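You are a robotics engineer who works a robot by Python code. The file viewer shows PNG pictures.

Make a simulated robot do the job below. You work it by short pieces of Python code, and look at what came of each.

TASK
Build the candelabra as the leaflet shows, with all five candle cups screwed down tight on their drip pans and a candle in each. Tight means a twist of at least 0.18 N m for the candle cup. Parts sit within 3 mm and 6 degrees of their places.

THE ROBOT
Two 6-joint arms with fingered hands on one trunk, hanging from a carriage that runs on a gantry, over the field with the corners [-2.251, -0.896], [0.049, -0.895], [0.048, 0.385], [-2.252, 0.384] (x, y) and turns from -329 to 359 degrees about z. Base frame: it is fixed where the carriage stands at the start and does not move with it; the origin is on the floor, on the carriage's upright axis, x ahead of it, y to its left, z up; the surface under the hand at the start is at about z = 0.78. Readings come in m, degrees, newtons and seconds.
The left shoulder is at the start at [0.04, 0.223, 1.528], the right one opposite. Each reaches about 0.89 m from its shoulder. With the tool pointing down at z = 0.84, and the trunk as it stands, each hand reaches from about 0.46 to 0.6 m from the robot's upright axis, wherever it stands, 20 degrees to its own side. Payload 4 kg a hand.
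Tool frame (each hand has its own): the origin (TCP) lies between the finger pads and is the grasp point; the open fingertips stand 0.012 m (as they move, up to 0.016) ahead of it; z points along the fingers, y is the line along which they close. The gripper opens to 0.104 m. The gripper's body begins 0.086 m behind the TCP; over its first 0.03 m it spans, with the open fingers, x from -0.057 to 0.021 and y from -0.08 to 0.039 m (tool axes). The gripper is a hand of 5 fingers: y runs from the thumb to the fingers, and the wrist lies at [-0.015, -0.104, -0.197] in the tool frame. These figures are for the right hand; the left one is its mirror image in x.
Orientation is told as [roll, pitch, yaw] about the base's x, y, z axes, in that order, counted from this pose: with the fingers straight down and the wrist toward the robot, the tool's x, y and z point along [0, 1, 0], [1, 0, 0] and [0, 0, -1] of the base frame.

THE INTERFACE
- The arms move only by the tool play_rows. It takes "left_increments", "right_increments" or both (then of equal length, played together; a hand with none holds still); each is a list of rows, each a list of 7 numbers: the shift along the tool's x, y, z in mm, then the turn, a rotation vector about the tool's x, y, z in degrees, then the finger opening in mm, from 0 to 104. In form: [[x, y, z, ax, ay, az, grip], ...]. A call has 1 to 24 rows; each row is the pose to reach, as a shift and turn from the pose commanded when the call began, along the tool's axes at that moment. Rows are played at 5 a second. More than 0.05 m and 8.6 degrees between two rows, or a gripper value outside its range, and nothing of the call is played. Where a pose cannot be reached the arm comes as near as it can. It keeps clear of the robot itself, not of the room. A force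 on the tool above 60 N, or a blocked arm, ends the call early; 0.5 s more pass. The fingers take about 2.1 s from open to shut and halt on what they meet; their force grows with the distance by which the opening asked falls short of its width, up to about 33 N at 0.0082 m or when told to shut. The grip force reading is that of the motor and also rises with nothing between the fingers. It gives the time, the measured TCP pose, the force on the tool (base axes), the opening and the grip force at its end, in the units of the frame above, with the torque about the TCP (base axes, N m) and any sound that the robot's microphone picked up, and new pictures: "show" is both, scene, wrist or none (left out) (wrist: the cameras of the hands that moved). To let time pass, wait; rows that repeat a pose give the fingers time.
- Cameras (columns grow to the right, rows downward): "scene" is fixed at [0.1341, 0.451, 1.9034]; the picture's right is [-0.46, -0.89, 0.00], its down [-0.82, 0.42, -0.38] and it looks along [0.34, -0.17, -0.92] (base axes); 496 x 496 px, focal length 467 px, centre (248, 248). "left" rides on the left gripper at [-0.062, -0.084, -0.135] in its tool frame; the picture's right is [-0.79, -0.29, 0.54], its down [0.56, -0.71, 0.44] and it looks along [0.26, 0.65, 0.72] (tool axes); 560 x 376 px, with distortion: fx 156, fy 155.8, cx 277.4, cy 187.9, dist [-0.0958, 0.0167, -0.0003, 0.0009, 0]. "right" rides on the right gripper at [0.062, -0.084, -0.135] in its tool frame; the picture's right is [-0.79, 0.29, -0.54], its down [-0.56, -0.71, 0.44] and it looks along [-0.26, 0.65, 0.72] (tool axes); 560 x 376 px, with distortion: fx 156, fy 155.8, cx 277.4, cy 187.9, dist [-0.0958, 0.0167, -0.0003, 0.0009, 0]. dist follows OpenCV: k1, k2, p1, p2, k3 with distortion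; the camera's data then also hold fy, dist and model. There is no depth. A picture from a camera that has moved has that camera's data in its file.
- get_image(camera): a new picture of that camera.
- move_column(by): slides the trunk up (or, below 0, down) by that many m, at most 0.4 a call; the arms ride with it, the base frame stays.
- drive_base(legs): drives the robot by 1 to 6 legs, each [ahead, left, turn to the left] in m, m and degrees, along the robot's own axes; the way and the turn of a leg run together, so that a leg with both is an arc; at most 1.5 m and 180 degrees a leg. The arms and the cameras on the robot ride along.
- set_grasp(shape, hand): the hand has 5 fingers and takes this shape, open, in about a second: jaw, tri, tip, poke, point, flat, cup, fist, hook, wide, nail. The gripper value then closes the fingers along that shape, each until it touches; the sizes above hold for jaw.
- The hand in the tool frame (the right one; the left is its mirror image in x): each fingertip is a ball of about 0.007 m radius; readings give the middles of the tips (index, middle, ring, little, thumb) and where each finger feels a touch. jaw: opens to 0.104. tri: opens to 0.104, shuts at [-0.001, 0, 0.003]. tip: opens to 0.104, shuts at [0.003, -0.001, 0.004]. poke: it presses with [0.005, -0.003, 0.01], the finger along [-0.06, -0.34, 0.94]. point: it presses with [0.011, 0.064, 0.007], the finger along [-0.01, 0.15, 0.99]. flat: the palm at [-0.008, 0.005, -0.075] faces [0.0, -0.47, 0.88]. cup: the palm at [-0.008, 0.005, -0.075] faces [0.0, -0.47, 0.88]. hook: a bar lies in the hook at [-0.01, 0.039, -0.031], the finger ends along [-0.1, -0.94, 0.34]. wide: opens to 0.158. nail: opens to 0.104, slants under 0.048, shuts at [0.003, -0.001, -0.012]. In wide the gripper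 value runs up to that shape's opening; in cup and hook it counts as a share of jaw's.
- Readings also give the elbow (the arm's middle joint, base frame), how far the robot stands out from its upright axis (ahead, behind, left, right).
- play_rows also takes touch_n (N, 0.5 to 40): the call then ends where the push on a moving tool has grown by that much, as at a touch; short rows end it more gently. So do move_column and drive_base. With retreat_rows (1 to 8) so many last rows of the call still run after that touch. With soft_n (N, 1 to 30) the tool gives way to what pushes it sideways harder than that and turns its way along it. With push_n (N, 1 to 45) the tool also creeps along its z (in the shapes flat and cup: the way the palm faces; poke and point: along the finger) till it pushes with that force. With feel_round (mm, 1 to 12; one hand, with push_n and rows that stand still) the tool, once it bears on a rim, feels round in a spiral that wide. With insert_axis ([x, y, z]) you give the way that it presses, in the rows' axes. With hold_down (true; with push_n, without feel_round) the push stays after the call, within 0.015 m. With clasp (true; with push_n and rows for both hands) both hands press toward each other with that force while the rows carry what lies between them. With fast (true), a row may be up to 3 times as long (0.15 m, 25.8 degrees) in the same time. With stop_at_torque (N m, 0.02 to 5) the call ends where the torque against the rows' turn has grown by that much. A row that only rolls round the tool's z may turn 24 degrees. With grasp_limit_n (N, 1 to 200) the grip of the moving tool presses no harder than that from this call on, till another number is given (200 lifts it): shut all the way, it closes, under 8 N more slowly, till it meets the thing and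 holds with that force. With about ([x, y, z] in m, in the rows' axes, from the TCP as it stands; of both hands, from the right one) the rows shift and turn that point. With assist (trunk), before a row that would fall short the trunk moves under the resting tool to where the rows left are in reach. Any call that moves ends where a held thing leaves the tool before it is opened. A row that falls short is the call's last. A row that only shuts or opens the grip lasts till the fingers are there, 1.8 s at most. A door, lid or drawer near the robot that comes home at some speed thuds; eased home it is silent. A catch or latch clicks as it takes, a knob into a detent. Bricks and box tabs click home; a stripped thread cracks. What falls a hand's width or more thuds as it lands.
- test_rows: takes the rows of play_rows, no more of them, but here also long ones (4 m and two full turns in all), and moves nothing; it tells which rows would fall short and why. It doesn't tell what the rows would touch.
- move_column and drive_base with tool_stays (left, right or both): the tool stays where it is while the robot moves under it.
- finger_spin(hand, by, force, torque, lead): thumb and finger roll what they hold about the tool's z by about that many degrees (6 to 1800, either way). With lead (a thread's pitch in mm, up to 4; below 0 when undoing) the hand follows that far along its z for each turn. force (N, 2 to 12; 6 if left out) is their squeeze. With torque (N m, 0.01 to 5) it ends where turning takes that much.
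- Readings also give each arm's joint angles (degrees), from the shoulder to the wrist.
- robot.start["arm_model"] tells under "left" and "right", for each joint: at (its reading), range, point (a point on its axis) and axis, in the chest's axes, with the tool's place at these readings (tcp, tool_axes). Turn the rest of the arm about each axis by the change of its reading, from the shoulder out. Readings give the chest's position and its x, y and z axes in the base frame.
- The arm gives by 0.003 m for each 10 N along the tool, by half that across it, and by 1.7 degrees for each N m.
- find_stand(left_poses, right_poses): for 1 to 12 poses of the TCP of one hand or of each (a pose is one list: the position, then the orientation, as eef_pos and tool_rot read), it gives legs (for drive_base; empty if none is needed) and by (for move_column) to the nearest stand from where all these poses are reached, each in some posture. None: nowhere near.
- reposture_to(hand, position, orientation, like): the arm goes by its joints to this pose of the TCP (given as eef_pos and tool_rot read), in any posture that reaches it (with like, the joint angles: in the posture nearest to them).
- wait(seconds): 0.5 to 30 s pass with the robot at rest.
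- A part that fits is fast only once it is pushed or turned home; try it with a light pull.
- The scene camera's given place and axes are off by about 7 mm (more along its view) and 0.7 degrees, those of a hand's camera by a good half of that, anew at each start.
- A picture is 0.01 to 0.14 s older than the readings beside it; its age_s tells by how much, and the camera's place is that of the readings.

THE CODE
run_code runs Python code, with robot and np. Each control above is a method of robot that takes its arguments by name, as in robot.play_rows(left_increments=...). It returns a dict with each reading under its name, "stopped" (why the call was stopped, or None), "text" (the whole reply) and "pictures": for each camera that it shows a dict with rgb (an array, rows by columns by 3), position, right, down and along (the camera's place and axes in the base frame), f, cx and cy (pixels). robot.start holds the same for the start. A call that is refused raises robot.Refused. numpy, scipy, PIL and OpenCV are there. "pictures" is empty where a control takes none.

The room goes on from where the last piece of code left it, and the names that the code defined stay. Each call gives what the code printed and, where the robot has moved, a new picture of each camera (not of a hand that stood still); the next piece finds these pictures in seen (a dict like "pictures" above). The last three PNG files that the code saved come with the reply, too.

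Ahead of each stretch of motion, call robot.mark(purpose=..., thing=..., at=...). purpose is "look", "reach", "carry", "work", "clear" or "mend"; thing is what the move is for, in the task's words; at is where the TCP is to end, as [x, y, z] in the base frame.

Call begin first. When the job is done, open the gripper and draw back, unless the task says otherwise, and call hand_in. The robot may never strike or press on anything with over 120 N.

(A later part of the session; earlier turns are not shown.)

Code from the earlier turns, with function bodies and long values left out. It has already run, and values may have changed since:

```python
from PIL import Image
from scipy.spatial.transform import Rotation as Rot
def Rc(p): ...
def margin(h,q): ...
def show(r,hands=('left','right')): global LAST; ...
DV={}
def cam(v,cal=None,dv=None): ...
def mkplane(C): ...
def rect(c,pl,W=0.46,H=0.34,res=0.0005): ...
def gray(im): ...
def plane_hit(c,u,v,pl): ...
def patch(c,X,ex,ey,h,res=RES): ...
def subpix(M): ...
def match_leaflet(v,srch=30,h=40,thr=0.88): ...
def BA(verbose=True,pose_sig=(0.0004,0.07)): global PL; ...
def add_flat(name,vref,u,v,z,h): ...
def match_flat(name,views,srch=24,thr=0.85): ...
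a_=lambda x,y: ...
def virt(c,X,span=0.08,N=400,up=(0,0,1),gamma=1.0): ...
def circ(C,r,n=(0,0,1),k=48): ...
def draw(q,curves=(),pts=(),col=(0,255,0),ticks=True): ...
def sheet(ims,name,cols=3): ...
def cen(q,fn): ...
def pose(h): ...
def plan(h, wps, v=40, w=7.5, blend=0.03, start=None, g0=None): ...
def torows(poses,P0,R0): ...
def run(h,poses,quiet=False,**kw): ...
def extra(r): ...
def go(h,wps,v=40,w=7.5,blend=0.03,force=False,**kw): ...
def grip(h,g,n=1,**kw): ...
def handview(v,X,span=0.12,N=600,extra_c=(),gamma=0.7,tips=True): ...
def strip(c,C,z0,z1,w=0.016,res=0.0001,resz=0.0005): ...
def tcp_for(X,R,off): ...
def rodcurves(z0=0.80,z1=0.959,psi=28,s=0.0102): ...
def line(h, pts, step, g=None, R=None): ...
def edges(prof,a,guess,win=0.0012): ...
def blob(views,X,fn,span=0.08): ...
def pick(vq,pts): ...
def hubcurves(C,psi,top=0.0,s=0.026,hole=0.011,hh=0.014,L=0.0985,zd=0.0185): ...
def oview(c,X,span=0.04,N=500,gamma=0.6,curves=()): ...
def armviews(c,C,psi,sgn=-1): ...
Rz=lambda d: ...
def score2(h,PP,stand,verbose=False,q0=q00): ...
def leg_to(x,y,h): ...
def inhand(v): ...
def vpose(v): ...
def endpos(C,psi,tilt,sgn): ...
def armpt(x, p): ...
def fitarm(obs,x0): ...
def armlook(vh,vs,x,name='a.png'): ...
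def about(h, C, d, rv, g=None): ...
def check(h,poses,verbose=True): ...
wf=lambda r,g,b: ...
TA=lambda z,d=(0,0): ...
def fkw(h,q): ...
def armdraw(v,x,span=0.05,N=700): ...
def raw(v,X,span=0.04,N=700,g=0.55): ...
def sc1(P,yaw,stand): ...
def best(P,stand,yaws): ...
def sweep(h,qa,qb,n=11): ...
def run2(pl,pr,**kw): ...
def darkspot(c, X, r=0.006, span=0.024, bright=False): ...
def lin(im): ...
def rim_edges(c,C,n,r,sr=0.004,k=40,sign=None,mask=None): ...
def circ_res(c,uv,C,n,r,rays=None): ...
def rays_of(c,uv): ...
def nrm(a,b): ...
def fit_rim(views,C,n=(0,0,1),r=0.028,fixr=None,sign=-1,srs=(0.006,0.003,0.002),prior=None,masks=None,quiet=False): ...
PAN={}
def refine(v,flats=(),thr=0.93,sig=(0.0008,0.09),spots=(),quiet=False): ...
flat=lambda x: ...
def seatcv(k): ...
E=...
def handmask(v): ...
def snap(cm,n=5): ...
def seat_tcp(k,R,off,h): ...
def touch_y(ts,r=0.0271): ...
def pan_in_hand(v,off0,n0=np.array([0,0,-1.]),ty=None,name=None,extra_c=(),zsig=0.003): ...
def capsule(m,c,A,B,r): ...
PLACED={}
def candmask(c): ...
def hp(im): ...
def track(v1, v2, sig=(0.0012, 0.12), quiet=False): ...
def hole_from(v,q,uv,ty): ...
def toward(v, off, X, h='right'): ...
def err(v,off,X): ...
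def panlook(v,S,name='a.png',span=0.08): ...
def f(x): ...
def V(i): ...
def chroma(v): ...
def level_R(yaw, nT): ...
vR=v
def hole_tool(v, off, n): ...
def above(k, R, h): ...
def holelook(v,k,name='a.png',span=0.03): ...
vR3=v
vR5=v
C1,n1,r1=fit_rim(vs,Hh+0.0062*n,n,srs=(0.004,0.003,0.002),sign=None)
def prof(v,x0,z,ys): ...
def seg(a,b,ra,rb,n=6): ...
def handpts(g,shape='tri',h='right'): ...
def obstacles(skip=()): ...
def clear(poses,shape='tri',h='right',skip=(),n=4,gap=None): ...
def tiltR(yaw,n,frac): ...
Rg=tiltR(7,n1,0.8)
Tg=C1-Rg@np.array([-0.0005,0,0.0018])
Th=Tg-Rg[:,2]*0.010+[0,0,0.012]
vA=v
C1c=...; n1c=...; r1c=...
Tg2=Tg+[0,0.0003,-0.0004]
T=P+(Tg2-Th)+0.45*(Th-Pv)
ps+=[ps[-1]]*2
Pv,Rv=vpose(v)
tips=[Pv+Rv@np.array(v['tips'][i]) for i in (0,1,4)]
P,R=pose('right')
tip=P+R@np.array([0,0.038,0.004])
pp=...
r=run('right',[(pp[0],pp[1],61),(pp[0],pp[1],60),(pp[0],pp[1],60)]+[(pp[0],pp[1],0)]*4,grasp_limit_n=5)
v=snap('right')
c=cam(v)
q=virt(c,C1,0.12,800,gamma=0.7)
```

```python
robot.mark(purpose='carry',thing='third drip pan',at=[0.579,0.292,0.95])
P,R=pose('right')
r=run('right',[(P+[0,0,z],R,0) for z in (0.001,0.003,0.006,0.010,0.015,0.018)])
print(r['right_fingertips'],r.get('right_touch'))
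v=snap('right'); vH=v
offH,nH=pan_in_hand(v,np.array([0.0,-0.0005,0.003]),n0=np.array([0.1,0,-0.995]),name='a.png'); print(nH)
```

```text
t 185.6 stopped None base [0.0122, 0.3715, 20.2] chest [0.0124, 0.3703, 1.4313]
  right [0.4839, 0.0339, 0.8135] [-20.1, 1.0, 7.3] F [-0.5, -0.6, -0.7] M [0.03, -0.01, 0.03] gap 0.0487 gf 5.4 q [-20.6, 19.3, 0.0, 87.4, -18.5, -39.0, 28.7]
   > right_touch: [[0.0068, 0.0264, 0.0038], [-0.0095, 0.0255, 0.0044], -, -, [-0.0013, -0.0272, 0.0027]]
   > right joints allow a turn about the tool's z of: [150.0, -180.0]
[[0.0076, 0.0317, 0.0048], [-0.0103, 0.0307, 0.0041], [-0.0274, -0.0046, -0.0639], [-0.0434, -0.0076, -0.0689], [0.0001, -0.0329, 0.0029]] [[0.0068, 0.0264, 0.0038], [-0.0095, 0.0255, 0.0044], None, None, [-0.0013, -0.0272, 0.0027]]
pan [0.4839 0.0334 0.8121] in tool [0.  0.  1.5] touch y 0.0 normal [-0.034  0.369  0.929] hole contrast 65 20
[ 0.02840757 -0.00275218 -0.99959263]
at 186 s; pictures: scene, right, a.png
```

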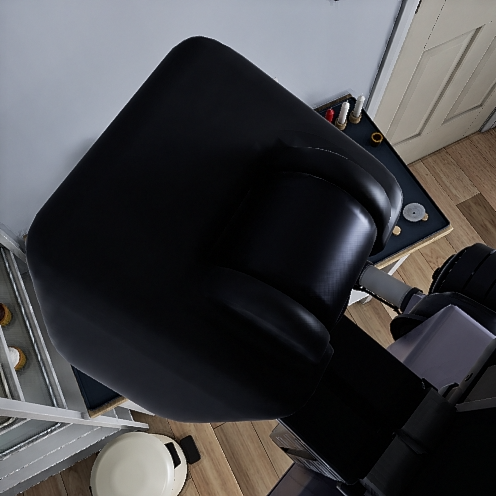

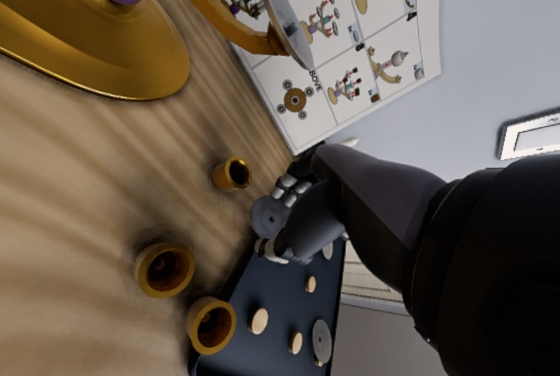

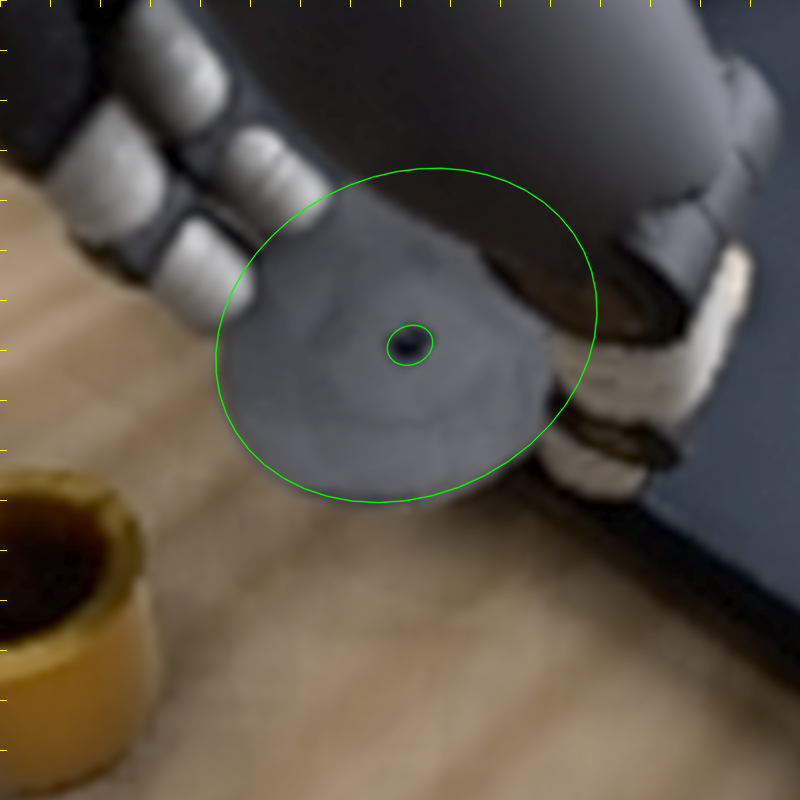

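```python
_hp=handpts
HELD=[]
def handpts(g,shape='tri',h='right'):
    S=_hp(g,shape,h); return np.r_[S,np.array(HELD)] if len(HELD) else S
HELD=[np.r_[p,0.004] for p in circ(np.array([0,0,0.005]),0.025,k=16)]+[np.r_[0,0,0.004,0.008]]
ims=[]
E['F'][:2]=[0.5797,0.2913]
for x in (V(81),vR,vR3,vR5):
    q=virt(cam(x),E['F']+[0,0,0.005],0.04,330,gamma=0.8); ims.append(draw(q,seatcv('F')))
for x in (V(81),vR,vR3,vR5):
    q=virt(cam(x),E['N']+[0,0,0.005],0.04,330,gamma=0.8); ims.append(draw(q,seatcv('N')))
sheet(ims,'a.png',4)
for yaw in (20,30,40,50):
    R=level_R(yaw,nH); T=seat_tcp('F',R,offH,0.065)
    ps=plan('right',[([0.487,0.04,0.87],tiltR(8,n1,0.35),0),([0.51,0.085,0.96],level_R(12,nH),0),([0.56,0.22,1.0],level_R(yaw*0.8,nH),0),(T,R,0),(T-[0,0,0.055],R,0)],32,6,0.03)
    print(yaw,end=' '); check('right',ps); clear(ps,gap=49,skip=('armF','trayrim'))
```

```text
20 check n=16 margin 24 maxdq 10 min|q6| 40 q2 1..43 rack 0.52 err 0.0000 [  4.   1.   0. 102.   2. -69.   1.]
clear: ['c0 18 @0 [25, 0, 5]', 'stem 24 @15 [0, -48, -30]', 'c2 44 @0 [0, -48, -30]', 'panR 47 @0 [11, 22, -90]']
30 check n=16 margin 26 maxdq 10 min|q6| 40 q2 4..44 rack 0.53 err 0.0000 [  5.   4.   0. 102.  11. -70.  -9.]
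clear: ['c0 18 @0 [25, 0, 5]', 'stem 25 @15 [0, -48, -30]', 'c2 44 @0 [0, -48, -30]', 'panR 47 @0 [11, 22, -90]']
40 check n=16 margin 26 maxdq 10 min|q6| 40 q2 8..44 rack 0.53 err 0.0000 [  6.   8.   0. 101.  21. -72. -18.]
clear: ['c0 18 @0 [25, 0, 5]', 'stem 28 @15 [0, -48, -30]', 'c2 44 @0 [0, -48, -30]', 'panR 47 @0 [11, 22, -90]']
50 check n=16 margin 26 maxdq 10 min|q6| 40 q2 10..44 rack 0.54 err 0.0000 [  7.  10.   0. 100.  29. -75. -27.]
clear: ['c0 18 @0 [25, 0, 5]', 'stem 34 @15 [0, -48, -30]', 'c2 44 @0 [0, -48, -30]', 'panR 47 @0 [11, 22, -90]']
at 186 s; pictures: a.png
```

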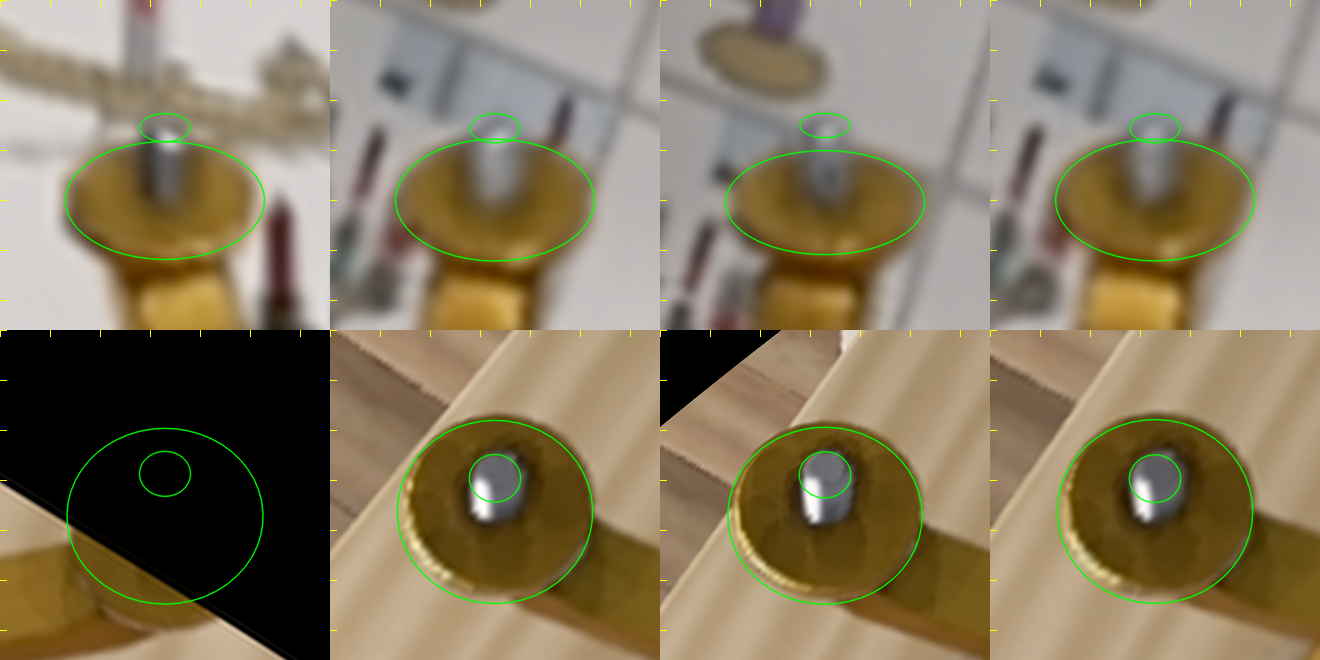

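```python
E['F'][:2]=[0.5797,0.2915]; E['N'][:2]=[0.3969,0.2192]
R=level_R(35,nH); T=seat_tcp('F',R,offH,0.06)
ps=plan('right',[([0.487,0.04,0.87],tiltR(8,n1,0.35),0),([0.51,0.085,0.96],level_R(12,nH),0),([0.56,0.22,1.0],level_R(28,nH),0),(T,R,0)],32,6,0.03); ps+=[ps[-1]]
check('right',ps); r=run('right',ps)
v=snap('right'); vF=v; refine(v)
c=cam(v); print(vpose(v)[0],T)
offH,nH=pan_in_hand(v,offH,nH,name='a.png',extra_c=seatcv('F'))
q=virt(c,E['F']+[0,0,0.005],0.05,600,gamma=0.8); Image.fromarray(draw(q,seatcv('F'))).save('b.png')
```

```text
check n=15 margin 26 maxdq 10 min|q6| 41 q2 7..44 rack 0.53 err 0.0000 [  7.   7.   0. 109.  16. -80. -11.]
t 188.9 stopped None base [0.0122, 0.3715, 20.2] chest [0.0125, 0.3702, 1.4313]
  right [0.5778, 0.2899, 0.9982] [1.5, 0.1, 35.1] F [0.7, 0.0, 0.4] M [0.04, 0.0, 0.0] gap 0.0481 gf 4.7 q [7.0, 5.8, 0.0, 109.0, 15.7, -80.1, -11.4]
   > right_touch: [[0.0056, 0.0267, 0.0046], [-0.0088, 0.0261, 0.0037], -, -, [-0.0002, -0.0275, 0.0025]]
   > right joints allow a turn about the tool's z of: [50.0, -80.0]
refined 14 [ 0.2  0.4 -1.8] [-0.01  0.03  0.04] rms 0.07
[0.5780142  0.29025121 0.99640037] [0.57974908 0.29143423 0.99700826]
pan [0.578  0.2904 0.9941] in tool [0.  0.1 2.3] touch y -0.0 normal [-0.096 -0.108  0.989] hole contrast 130 22
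at 189 s; pictures: scene, right, a.png, b.png
```

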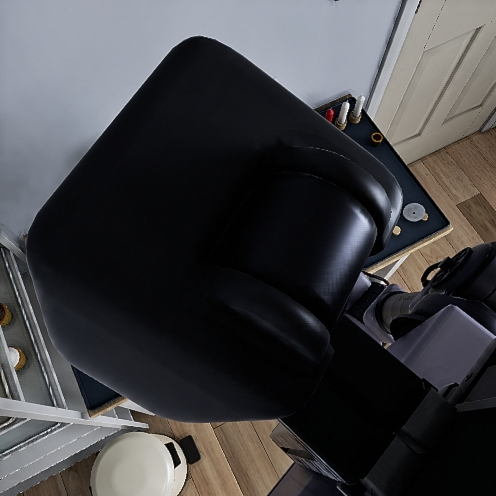

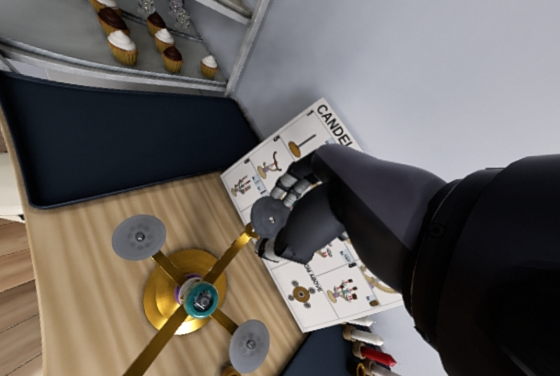

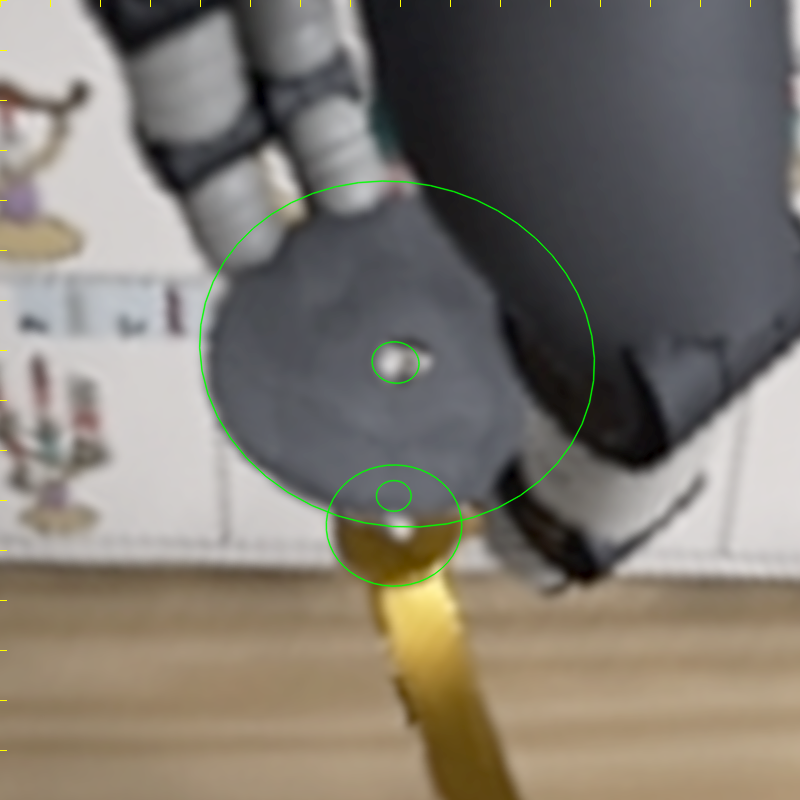

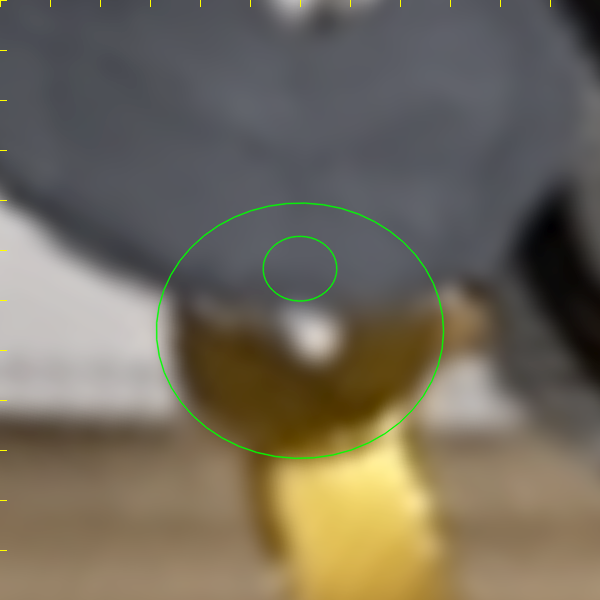

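```python
E['F'][:2]=[0.5797,0.2910]
offH=np.array([-0.0004,0.0003,0.0025]); nH=np.array([0.03,-0.01,-1]); nH/=np.linalg.norm(nH)
oH,oC=hole_tool(vH,offH,nH); print(oH*1e3)
c=cam(vF); Pv,Rv=vpose(vF); q=virt(c,Pv+Rv@oH,0.03,500,gamma=0.8); Image.fromarray(draw(q,[circ(Pv+Rv@oH,0.0037)],[Pv+Rv@oH])).save('b.png')
uT=(oH-oC)/np.linalg.norm(oH-oC)
X=above('F',Rv,0.0042); Tn=X-Rv@oH; P,R=pose('right')
# the lag of the fast move relaxes: correct only about half of it
Tq=toward(vF,oH,X)+0.55*(Pv-T)
ps=plan('right',[(Tq+[0,0,0.012],R,0),(Tq,R,0)],12,5,0.006); ps+=[ps[-1]]*2
r=run('right',ps,touch_n=4)
v=snap('right'); vF2=v; track(vF,v); err(v,oH,X)
q=holelook(v,'F')
```

```text
[-0.81533106  0.9536194   9.06647646]
t 191.2 stopped None base [0.0122, 0.3715, 20.2] chest [0.0125, 0.3703, 1.4313]
  right [0.574, 0.2918, 0.9593] [1.6, 0.1, 35.0] F [0.5, -0.5, -1.2] M [0.01, -0.02, -0.02] gap 0.0481 gf 5.0 q [5.0, 5.1, 0.0, 104.4, 15.4, -73.8, -13.1]
   > left_mean force: [0.12, -0.34, -0.06]
   > right_mean force: [-0.07, -0.12, -0.29]
   > right_touch: [[0.0065, 0.0258, 0.0044], [-0.0089, 0.0264, 0.0035], -, -, [-0.0021, -0.0267, 0.0033]]
   > right joints allow a turn about the tool's z of: [50.0, -90.0]
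track 4194 16041 [ 1.1 -1.1 -0.8] [-0.06 -0.02  0.1 ] +- [0.08 0.07 0.05] cost/n 0.388
error mm [-0.65 -0.12 -0.82]
at 191 s; pictures: scene, right, b.png, a.png
```

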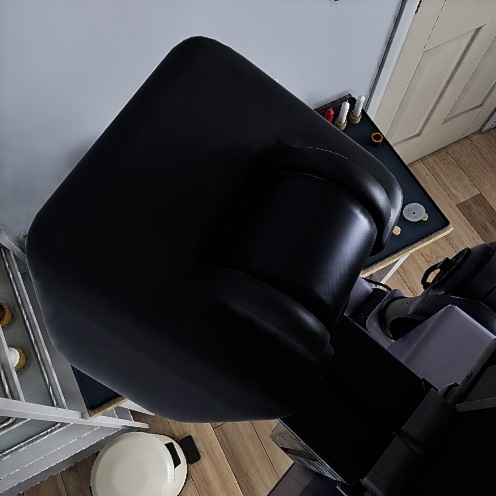

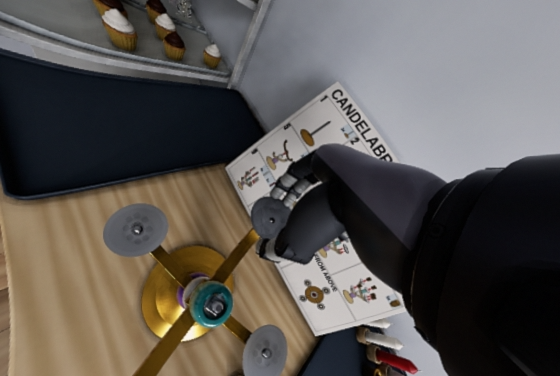

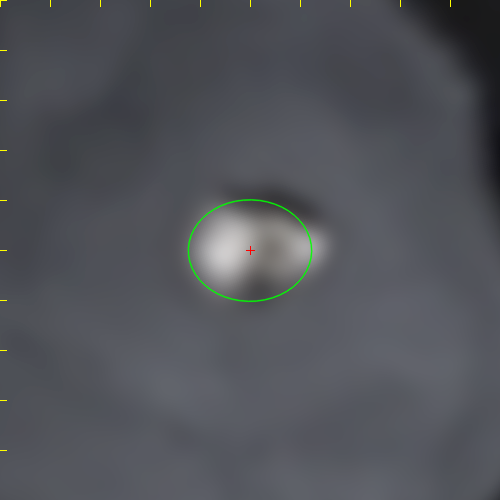

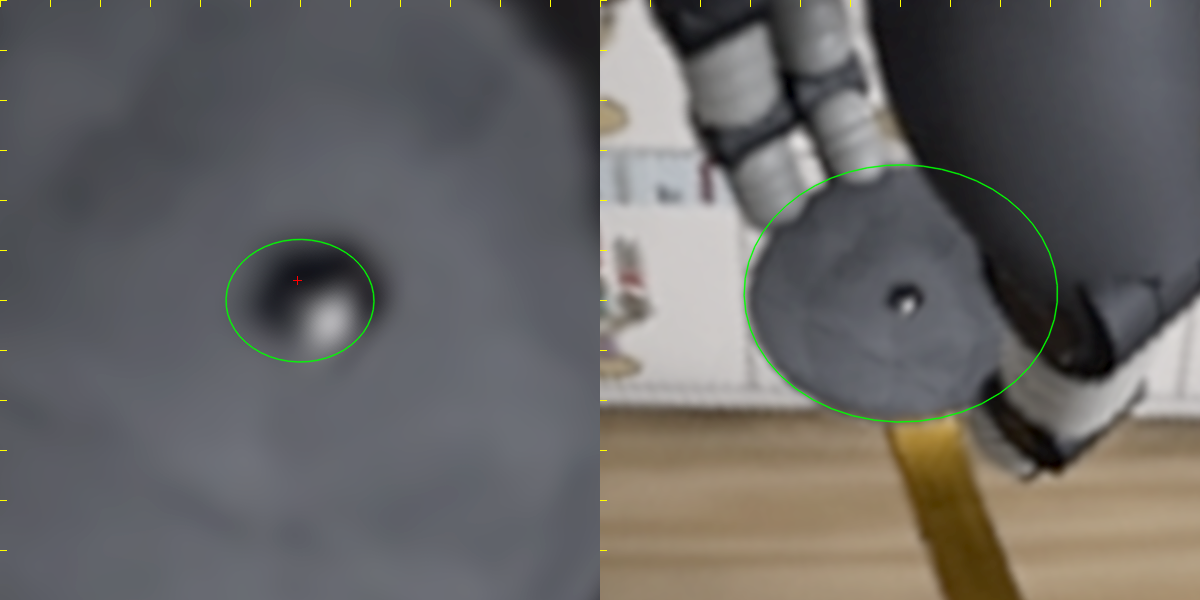

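```python
Pv,Rv=vpose(vF2)
oH=oH+Rv.T@(q['right']*0.0007); uT=(oH-oC)/np.linalg.norm(oH-oC)
S=E['F']+[0,0,0.0105]; T=toward(vF2,oH,S); T1=toward(vF2,oH,above('F',Rv,0.0018)); P,R=pose('right'); print((T-P)*1e3)
ps=[(T1,R,0),(T1,R,0),(T,R,0)]+[(T-[0,0,z],R,0) for z in (0.001,0.002,0.003,0.0035,0.0035,0.0035)]
r=run('right',ps,touch_n=3)
v=snap('right'); vF3=v; track(vF,v); err(v,oH,S)
q=holelook(v,'F')
```

```text
[ 3.53154644  0.89523904 -3.38156779]
t 193.2 stopped None base [0.0122, 0.3715, 20.2] chest [0.0124, 0.3703, 1.4313]
  right [0.5785, 0.2932, 0.9527] [1.6, 0.1, 35.0] F [-0.3, -0.7, -0.1] M [0.0, -0.01, -0.01] gap 0.0483 gf 5.2 q [5.6, 5.0, 0.0, 102.4, 15.4, -72.4, -13.6]
   > left_mean force: [0.42, -0.12, -0.22]
   > right_mean force: [0.26, 0.35, -0.98]
   > right_touch: [[0.0062, 0.0259, 0.004], [-0.009, 0.0269, 0.0041], -, -, [-0.0006, -0.0262, 0.0037]]
   > right joints allow a turn about the tool's z of: [50.0, -100.0]
track 4163 13874 [ 1.1 -0.9 -1.2] [-0.04  0.01  0.1 ] +- [0.09 0.09 0.07] cost/n 0.413
error mm [ 1.03  0.63 -3.63]
at 193 s; pictures: scene, right, a.png
```

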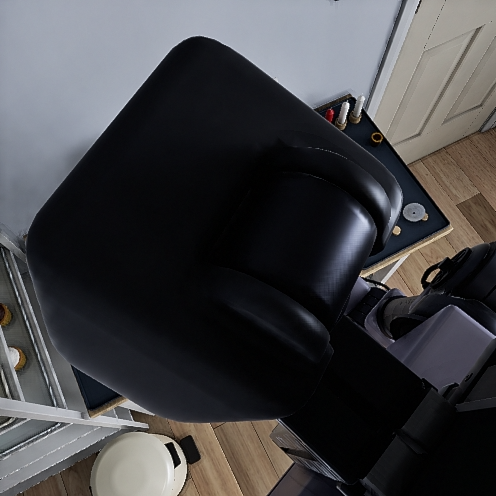

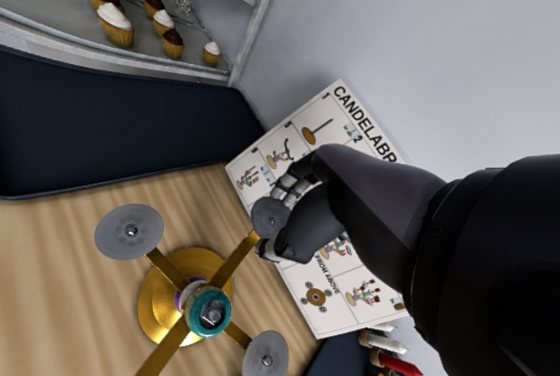

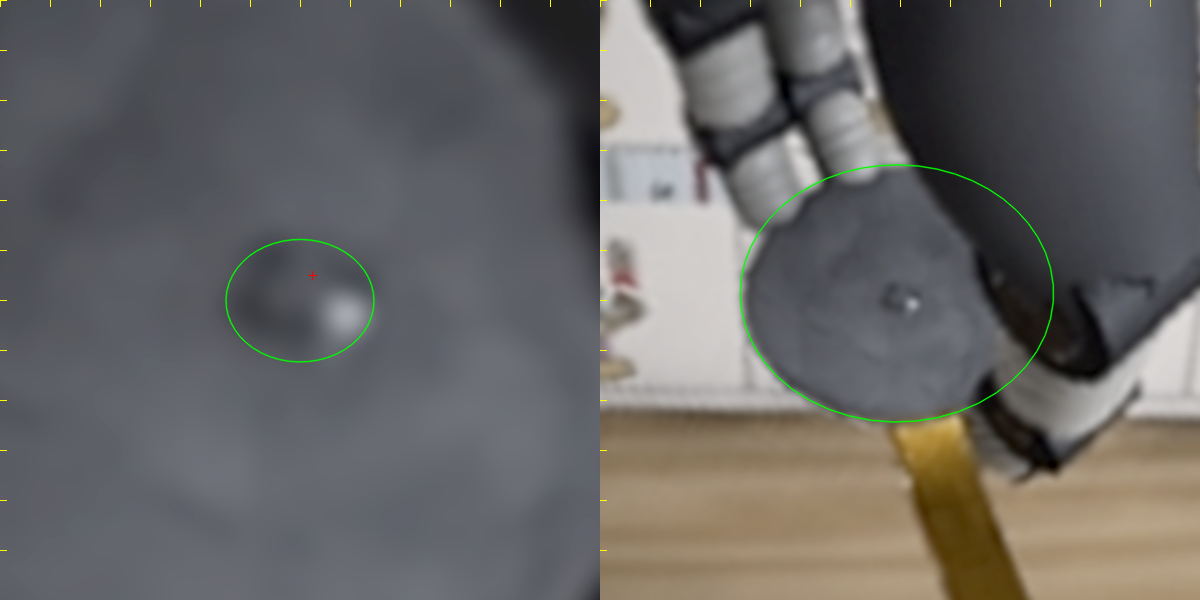

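```python
P,R=pose('right')
r=run('right',[(P+np.array([-0.0005,-0.0003,0])-[0,0,z],R,0) for z in (0.0015,0.003,0.0045,0.005)],touch_n=3)
robot.mark(purpose='clear',thing='third drip pan',at=[0.577,0.291,1.0])
P,R=pose('right')
ps=[(P,R,52),(P,R,57),(P,R,62),(P+[0,0,0.003],R,64),(P+[0,0,0.010],R,64),(P+[0,0,0.022],R,64),(P+[0,0,0.037],R,64),(P+[0,0,0.045],R,64)]
r=run('right',ps,grasp_limit_n=30)
PLACED['F']=0.008; HELD=[]
v=snap('right'); vF5=v; refine(v)
c=cam(v); ims=[]
for k in 'FLRC':
    q=virt(c,E[k]+[0,0,0.008],0.075,450,gamma=0.7); ims.append(draw(q,[circ(E[k]+[0,0,0.0075],0.028),circ(E[k]+[0,0,0.0105],0.003)]))
sheet(ims,'a.png',2)
ims=[]
for x in (V(85),vR5,vA,vH):
    for k in (4,3):
        q=virt(cam(x),PAN[k][0],0.1,330,gamma=0.7); ims.append(draw(q,[circ(PAN[k][0],0.028,PAN[k][1])]))
sheet(ims,'b.png',4)
```

```text
t 194.6 stopped None base [0.0122, 0.3715, 20.2] chest [0.0124, 0.3703, 1.4313]
  right [0.578, 0.2935, 0.9486] [1.6, 0.1, 35.0] F [0.1, 0.1, 0.0] M [0.02, -0.05, 0.04] gap 0.0481 gf 4.8 q [5.5, 4.8, 0.0, 101.9, 15.3, -71.8, -13.8]
   > right_touch: [[0.006, 0.0266, 0.0041], [-0.0084, 0.0257, 0.004], -, -, [-0.0009, -0.027, 0.0026]]
   > right joints allow a turn about the tool's z of: [50.0, -100.0]
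t 197.3 stopped None base [0.0122, 0.3715, 20.2] chest [0.0125, 0.3703, 1.4313]
  right [0.5772, 0.2923, 0.9919] [1.6, 0.1, 35.0] F [1.2, -0.5, 0.3] M [0.01, 0.04, -0.02] gap 0.0649 gf 0.0 q [6.9, 5.5, 0.0, 108.1, 15.4, -79.2, -11.7]
   > right joints allow a turn about the tool's z of: [50.0, -90.0]
refined 15 [ 2.  -0.1 -0.6] [-0.07 -0.02  0.04] rms 0.09
at 197 s; pictures: scene, right, a.png, b.png
```

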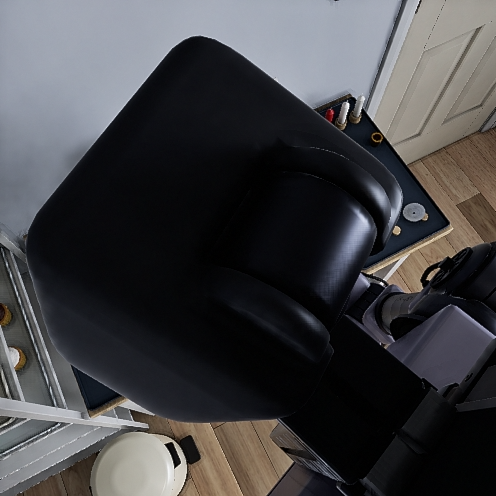

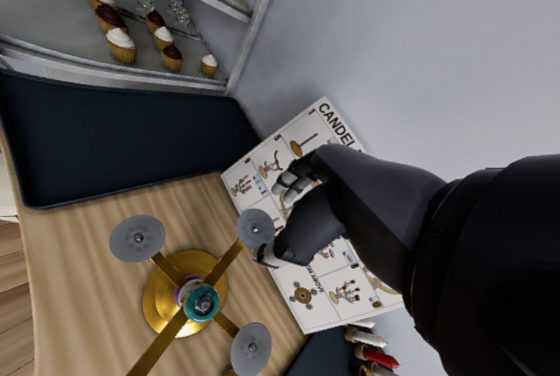

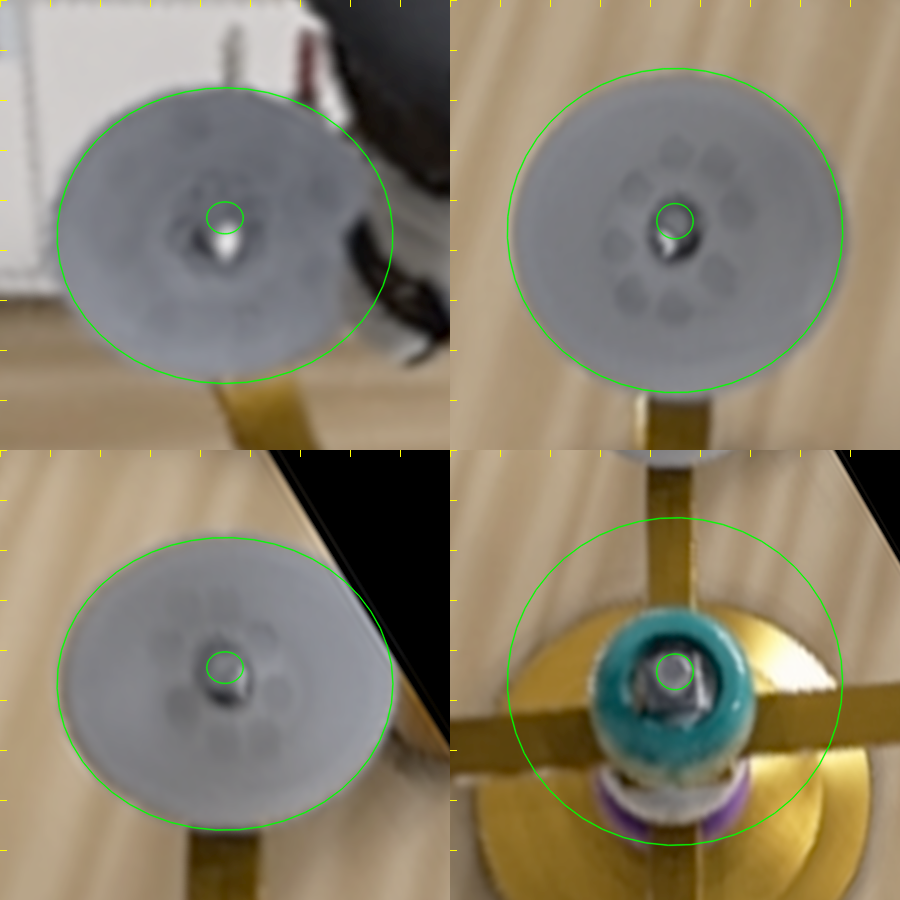

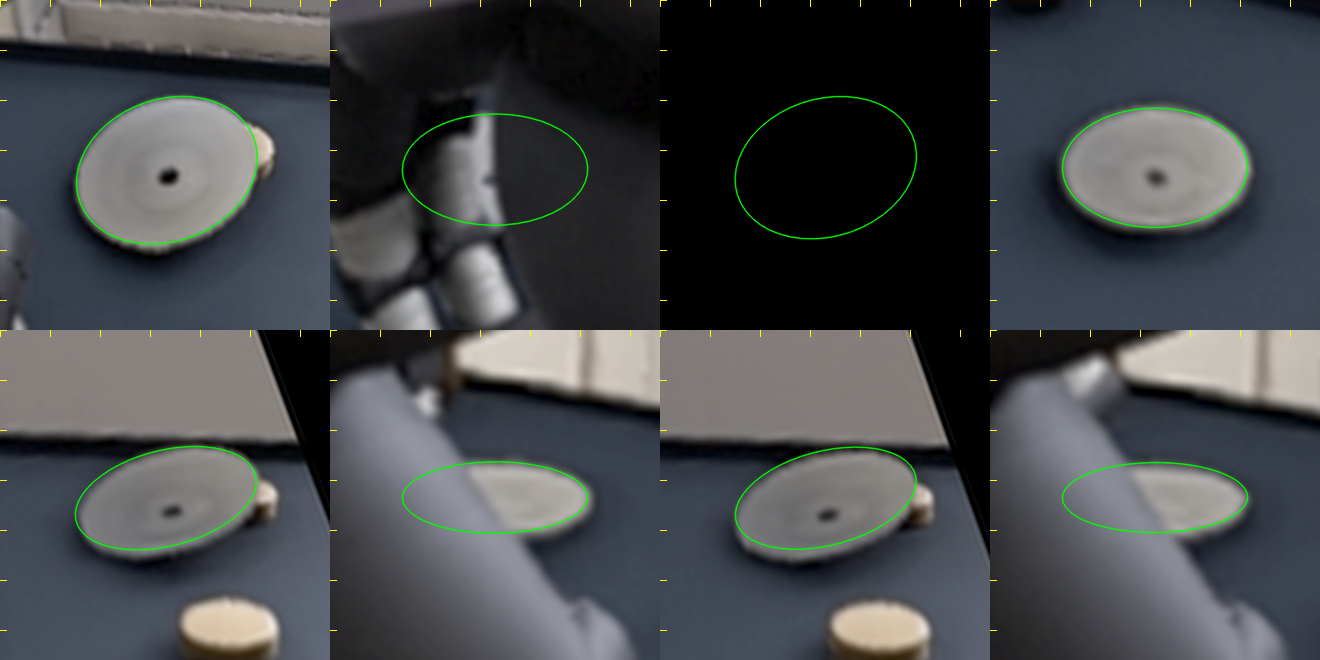

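```python
C4,n4,_=PAN[4]; C4=C4-[0,0,0.0005]
for yaw in (-15,-25,-35,-45):
  for fr in (0.8,):
    Rg=tiltR(yaw,n4,fr); Tg=C4-Rg@np.array([-0.0005,0,0.0015]); Th=Tg-Rg[:,2]*0.010+[0,0,0.015]
    tips=[Tg+Rg@np.array(t) for t in ([0.008,0.0317,0.0040],[-0.0103,0.0317,0.0037],[0,-0.0314,0.0027])]
    ps=plan('right',[([0.56,0.22,1.01],[0,0,28],64),([0.50,0.05,0.97],[0,0,5],64),([0.435,-0.15,0.87],tiltR(yaw*0.9,n4,fr*0.8),62),(Th,Rg,62),(Tg,Rg,62)],40,7,0.03)
    print(yaw,fr,'tips z',np.round([t[2] for t in tips],4),'below rim',np.round([-(t-C4)@n4*1e3 for t in tips],1)); check('right',ps); clear(ps)
```

```text
-15 0.8 tips z [0.789  0.7926 0.799 ] below rim [1.2 1.7 2.1]
check n=17 margin 15 maxdq 14 min|q6| 24 q2 8..63 rack 0.54 err 0.0000 [-32.  44.   0.  71.  10. -24.  52.]
clear: ['stem 40 @0 [0, -39, 3]', 'panF 41 @0 [-10, 39, 4]', 'armF 45 @0 [9, 39, 4]', 'panR 82 @5 [9, 39, 4]']
-25 0.8 tips z [0.7899 0.7938 0.7979] below rim [1.4 2.  1.8]
check n=17 margin 18 maxdq 14 min|q6| 30 q2 8..61 rack 0.54 err 0.0000 [-31.  42.   0.  71.   1. -30.  65.]
clear: ['stem 40 @0 [0, -39, 3]', 'panF 41 @0 [-10, 39, 4]', 'armF 45 @0 [9, 39, 4]', 'panR 82 @5 [9, 39, 4]']
-35 0.8 tips z [0.7909 0.7951 0.7968] below rim [1.7 2.3 1.5]
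check n=17 margin 20 maxdq 14 min|q6| 38 q2 8..59 rack 0.54 err 0.0000 [-29.  40.   0.  71.  -3. -38.  75.]
clear: ['stem 40 @0 [0, -39, 3]', 'panF 41 @0 [-10, 39, 4]', 'armF 45 @0 [9, 39, 4]', 'panR 82 @5 [9, 39, 4]']
-45 0.8 tips z [0.7921 0.7963 0.7956] below rim [2.  2.7 1.2]
check n=17 margin 22 maxdq 15 min|q6| 44 q2 8..57 rack 0.54 err 0.0000 [-27.  38.   0.  71.  -6. -45.  83.]
clear: ['stem 40 @0 [0, -39, 3]', 'panF 41 @0 [-10, 39, 4]', 'armF 45 @0 [9, 39, 4]', 'panR 82 @5 [9, 39, 4]']
at 197 s; pictures: none, as the robot has not moved
```

```python
Rg=tiltR(-50,n4,0.7); Tg=C4-Rg@np.array([-0.0005,0,0.0018]); Th=Tg-Rg[:,2]*0.010+[0,0,0.012]
robot.mark(purpose='reach',thing='fourth drip pan',at=Tg.round(4).tolist())
ps=plan('right',[([0.56,0.22,1.01],[0,0,25],64),([0.50,0.05,0.97],[0,0,-5],64),([0.435,-0.15,0.87],tiltR(-44,n4,0.55),62),(Th,Rg,62)],40,7,0.03); ps+=[ps[-1]]*2
check('right',ps); t=robot.test_rows(right_increments=torows(ps[:24],*pose('right'))); print(t['text'][:200])
r=run('right',ps)
v=snap('right'); vA=v; refine(v,flats=('st1','st2'),spots=('pan3',))
c=cam(v)
C4c,n4c,r4c=fit_rim([v,V(85),vH],C4,n4,srs=(0.003,0.002),fixr=0.0279,masks=[handmask(v)]+[np.zeros((376,560),np.uint8)]*2)
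q=virt(c,C4,0.12,800,gamma=0.7); Image.fromarray(draw(q,[circ(C4c,r4c,n4c),circ(C4c-0.006*n4c,0.0037,n4c)])).save('a.png'); print(vpose(v)[0],Th)
```

```text
check n=18 margin 23 maxdq 14 min|q6| 50 q2 8..52 rack 0.54 err 0.0000 [-30.  41.   0.  77.  -4. -50.  89.]
every row is in reach
right fingertips at the last pose, as now bent (base frame): [[0.452, -0.213, 0.817], [0.438, -0.225, 0.821], [0.405, -0.192, 0.882], [0.392, -0.199, 0.891], [0.395, -0.158, 0.81
t 201.3 stopped None base [0.0122, 0.3715, 20.2] chest [0.0124, 0.3703, 1.4313]
  right [0.4202, -0.1883, 0.8226] [-11.0, -0.4, -50.1] F [0.1, -0.2, 0.6] M [-0.03, 0.02, 0.01] gap 0.0627 gf 0.0 q [-29.7, 40.7, 0.0, 77.5, -4.0, -51.2, 88.7]
   > left_mean force: [0.2, -0.34, -0.04]
   > right_mean force: [0.06, -0.34, -0.08]
   > right joints allow a turn about the tool's z of: [100.0, -50.0]
refined 1 [ 0.1  1.  -0.3] [0.   0.01 0.03] rms 0.14
C [ 0.4195 -0.1919  0.7939] tilt 16.1 to az 44 r 0.0280 [24, 37, 38] med 0.39
[ 0.42030476 -0.18733236  0.82226473] [ 0.42130283 -0.18775274  0.82012218]
at 201 s; pictures: scene, right, a.png
```

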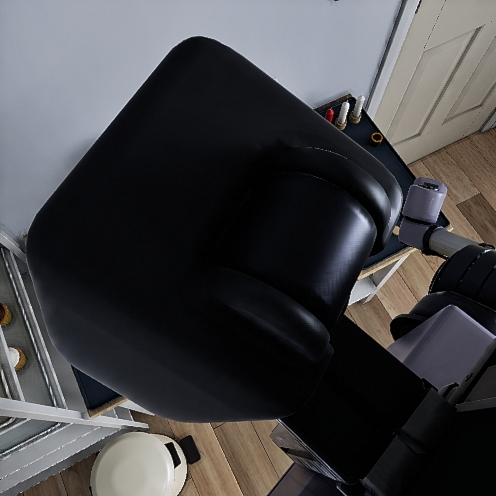

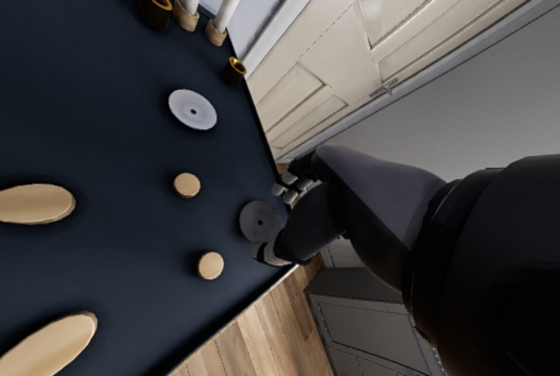

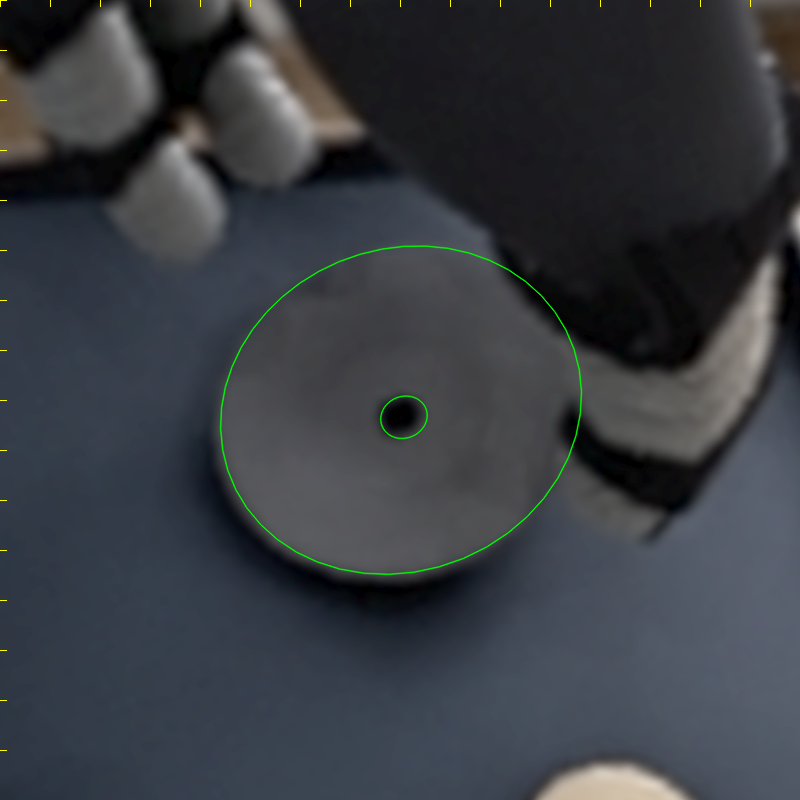

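```python
C4=np.array([0.4195,-0.1905,0.7955]); n4=n4c
Pv,Rv=vpose(vA); P,R=pose('right')
Rg2=Rot.from_rotvec(Rg[:,0]*0.0,degrees=True).as_matrix()@Rg
Tg2=C4-Rg2@np.array([-0.0003,0,0.0025])
tips=[Tg2+Rg2@np.array(t) for t in ([0.008,0.0317,0.0042],[-0.0103,0.0317,0.0037],[0,-0.0314,0.0027])]; print(np.round([t[2] for t in tips],4),np.round([-(t-C4)@n4*1e3 for t in tips],1))
Tg2[2]+=max(0,0.7932-tips[0][2])
T=P+(Tg2-Th)+0.5*(Th-Pv)
ps=plan('right',[(T-Rg2[:,2]*0.008,Rg2,62),(T,Rg2,62)],7,5,0.004); ps+=[ps[-1]]*2
r=run('right',ps,touch_n=3)
v=snap('right'); vB=v; refine(v,flats=('st1','st2'),spots=('pan3',))
Pv,Rv=vpose(v); print('err',np.round((Pv-Tg2)*1e3,1))
tips=[Pv+Rv@np.array(v['tips'][i]) for i in (0,1,4)]; print(np.round(tips,4),np.round([-(t-C4)@n4*1e3 for t in tips],1))
c=cam(v); q=virt(c,C4,0.12,800,gamma=0.7); Image.fromarray(draw(q,[circ(C4,0.028,n4),circ(C4-0.006*n4,0.0037,n4)])).save('a.png')
```

```text
[0.7925 0.7965 0.795 ] [ 1.3  2.5 -0.2]
t 203.0 stopped None base [0.0122, 0.3715, 20.2] chest [0.0125, 0.3703, 1.4313]
  right [0.4187, -0.19, 0.8006] [-10.8, -0.9, -50.2] F [0.4, 0.5, -0.2] M [-0.01, 0.02, -0.01] gap 0.0627 gf 0.2 q [-25.6, 37.3, 0.0, 70.4, -7.5, -47.0, 87.7]
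   > left_mean force: [0.08, 0.27, -0.33]
   > right_mean force: [-0.22, 0.32, -0.05]
   > right joints allow a turn about the tool's z of: [90.0, -40.0]
refined 1 [ 0.6  1.5 -0.1] [0.   0.   0.03] rms 0.17
err [-0.8  1.5  2. ]
[[ 0.4502 -0.2125  0.7966]
 [ 0.4349 -0.2245  0.7992]
 [ 0.3943 -0.1591  0.7975]] [-2.8 -0.  -3. ]
at 203 s; pictures: scene, right, a.png
```

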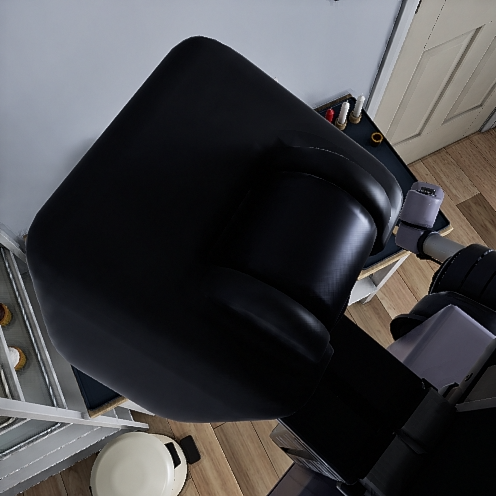

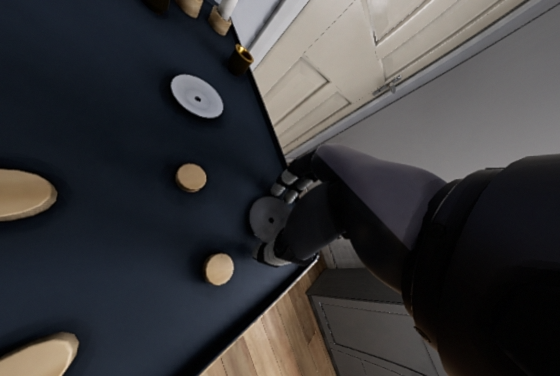

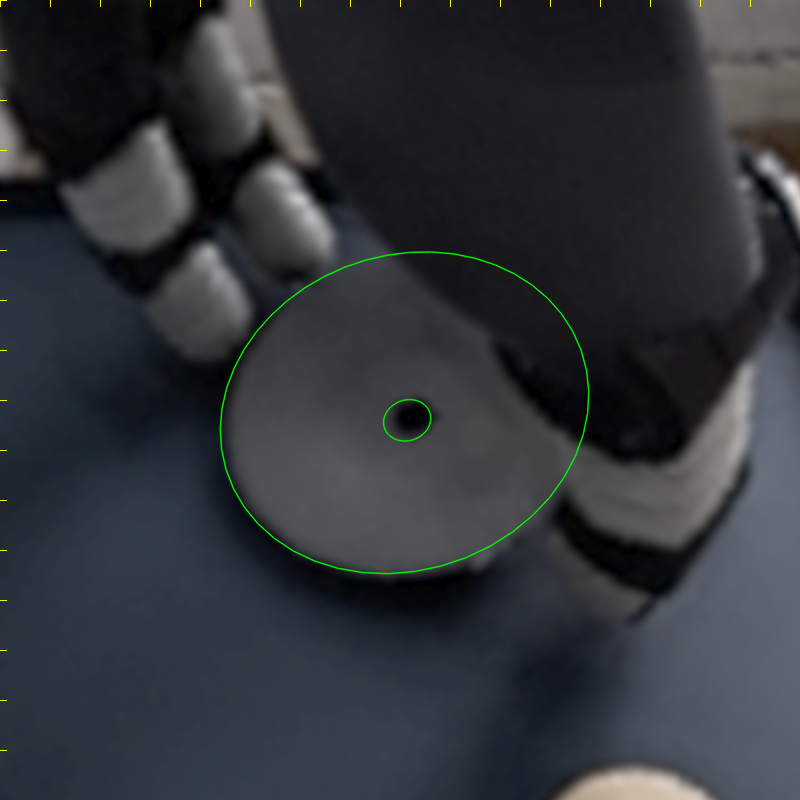

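```python
P,R=pose('right'); tip=P+R@np.array([0,0.038,0.004])
for s in (1,-1):
    p=about('right',tip,[0.0002,-0.0014,-0.0032],R[:,0]*s*0.8)
    if (p[0]+p[1]@np.array([0,-0.035,0.003]))[2]<(P+R@np.array([0,-0.035,0.003]))[2]-0.0032: pp=p
r=run('right',[((P+pp[0])/2,pp[1],62),(pp[0],pp[1],61),(pp[0],pp[1],60),(pp[0],pp[1],60)]+[(pp[0],pp[1],0)]*4,grasp_limit_n=5)
print(r['right_fingertips'])
v=snap('right'); c=cam(v); q=virt(c,C4,0.12,800,gamma=0.7); Image.fromarray(q['rgb']).save('a.png')
```

```text
t 205.3 stopped None base [0.0122, 0.3715, 20.2] chest [0.0127, 0.3702, 1.4314]
  right [0.4211, -0.1928, 0.797] [-10.5, -1.2, -49.6] F [1.8, 1.1, 4.5] M [0.09, 0.0, -0.06] gap 0.0488 gf 4.9 q [-25.6, 37.2, 0.0, 69.5, -8.4, -45.6, 88.2]
   > left_mean force: [0.27, -0.1, -0.16]
   > right_mean force: [0.06, 1.1, 4.28]
   > right_touch: [[0.01, 0.0291, 0.0074], [-0.007, 0.0265, 0.0032], -, -, [0.002, -0.0307, 0.0076]]
   > right joints allow a turn about the tool's z of: [90.0, -40.0]
[[0.0077, 0.0328, 0.0037], [-0.0106, 0.0319, 0.0041], [-0.0271, -0.0044, -0.0639], [-0.0426, -0.0082, -0.0693], [-0.0001, -0.0338, 0.0025]]
at 205 s; pictures: scene, right, a.png
```

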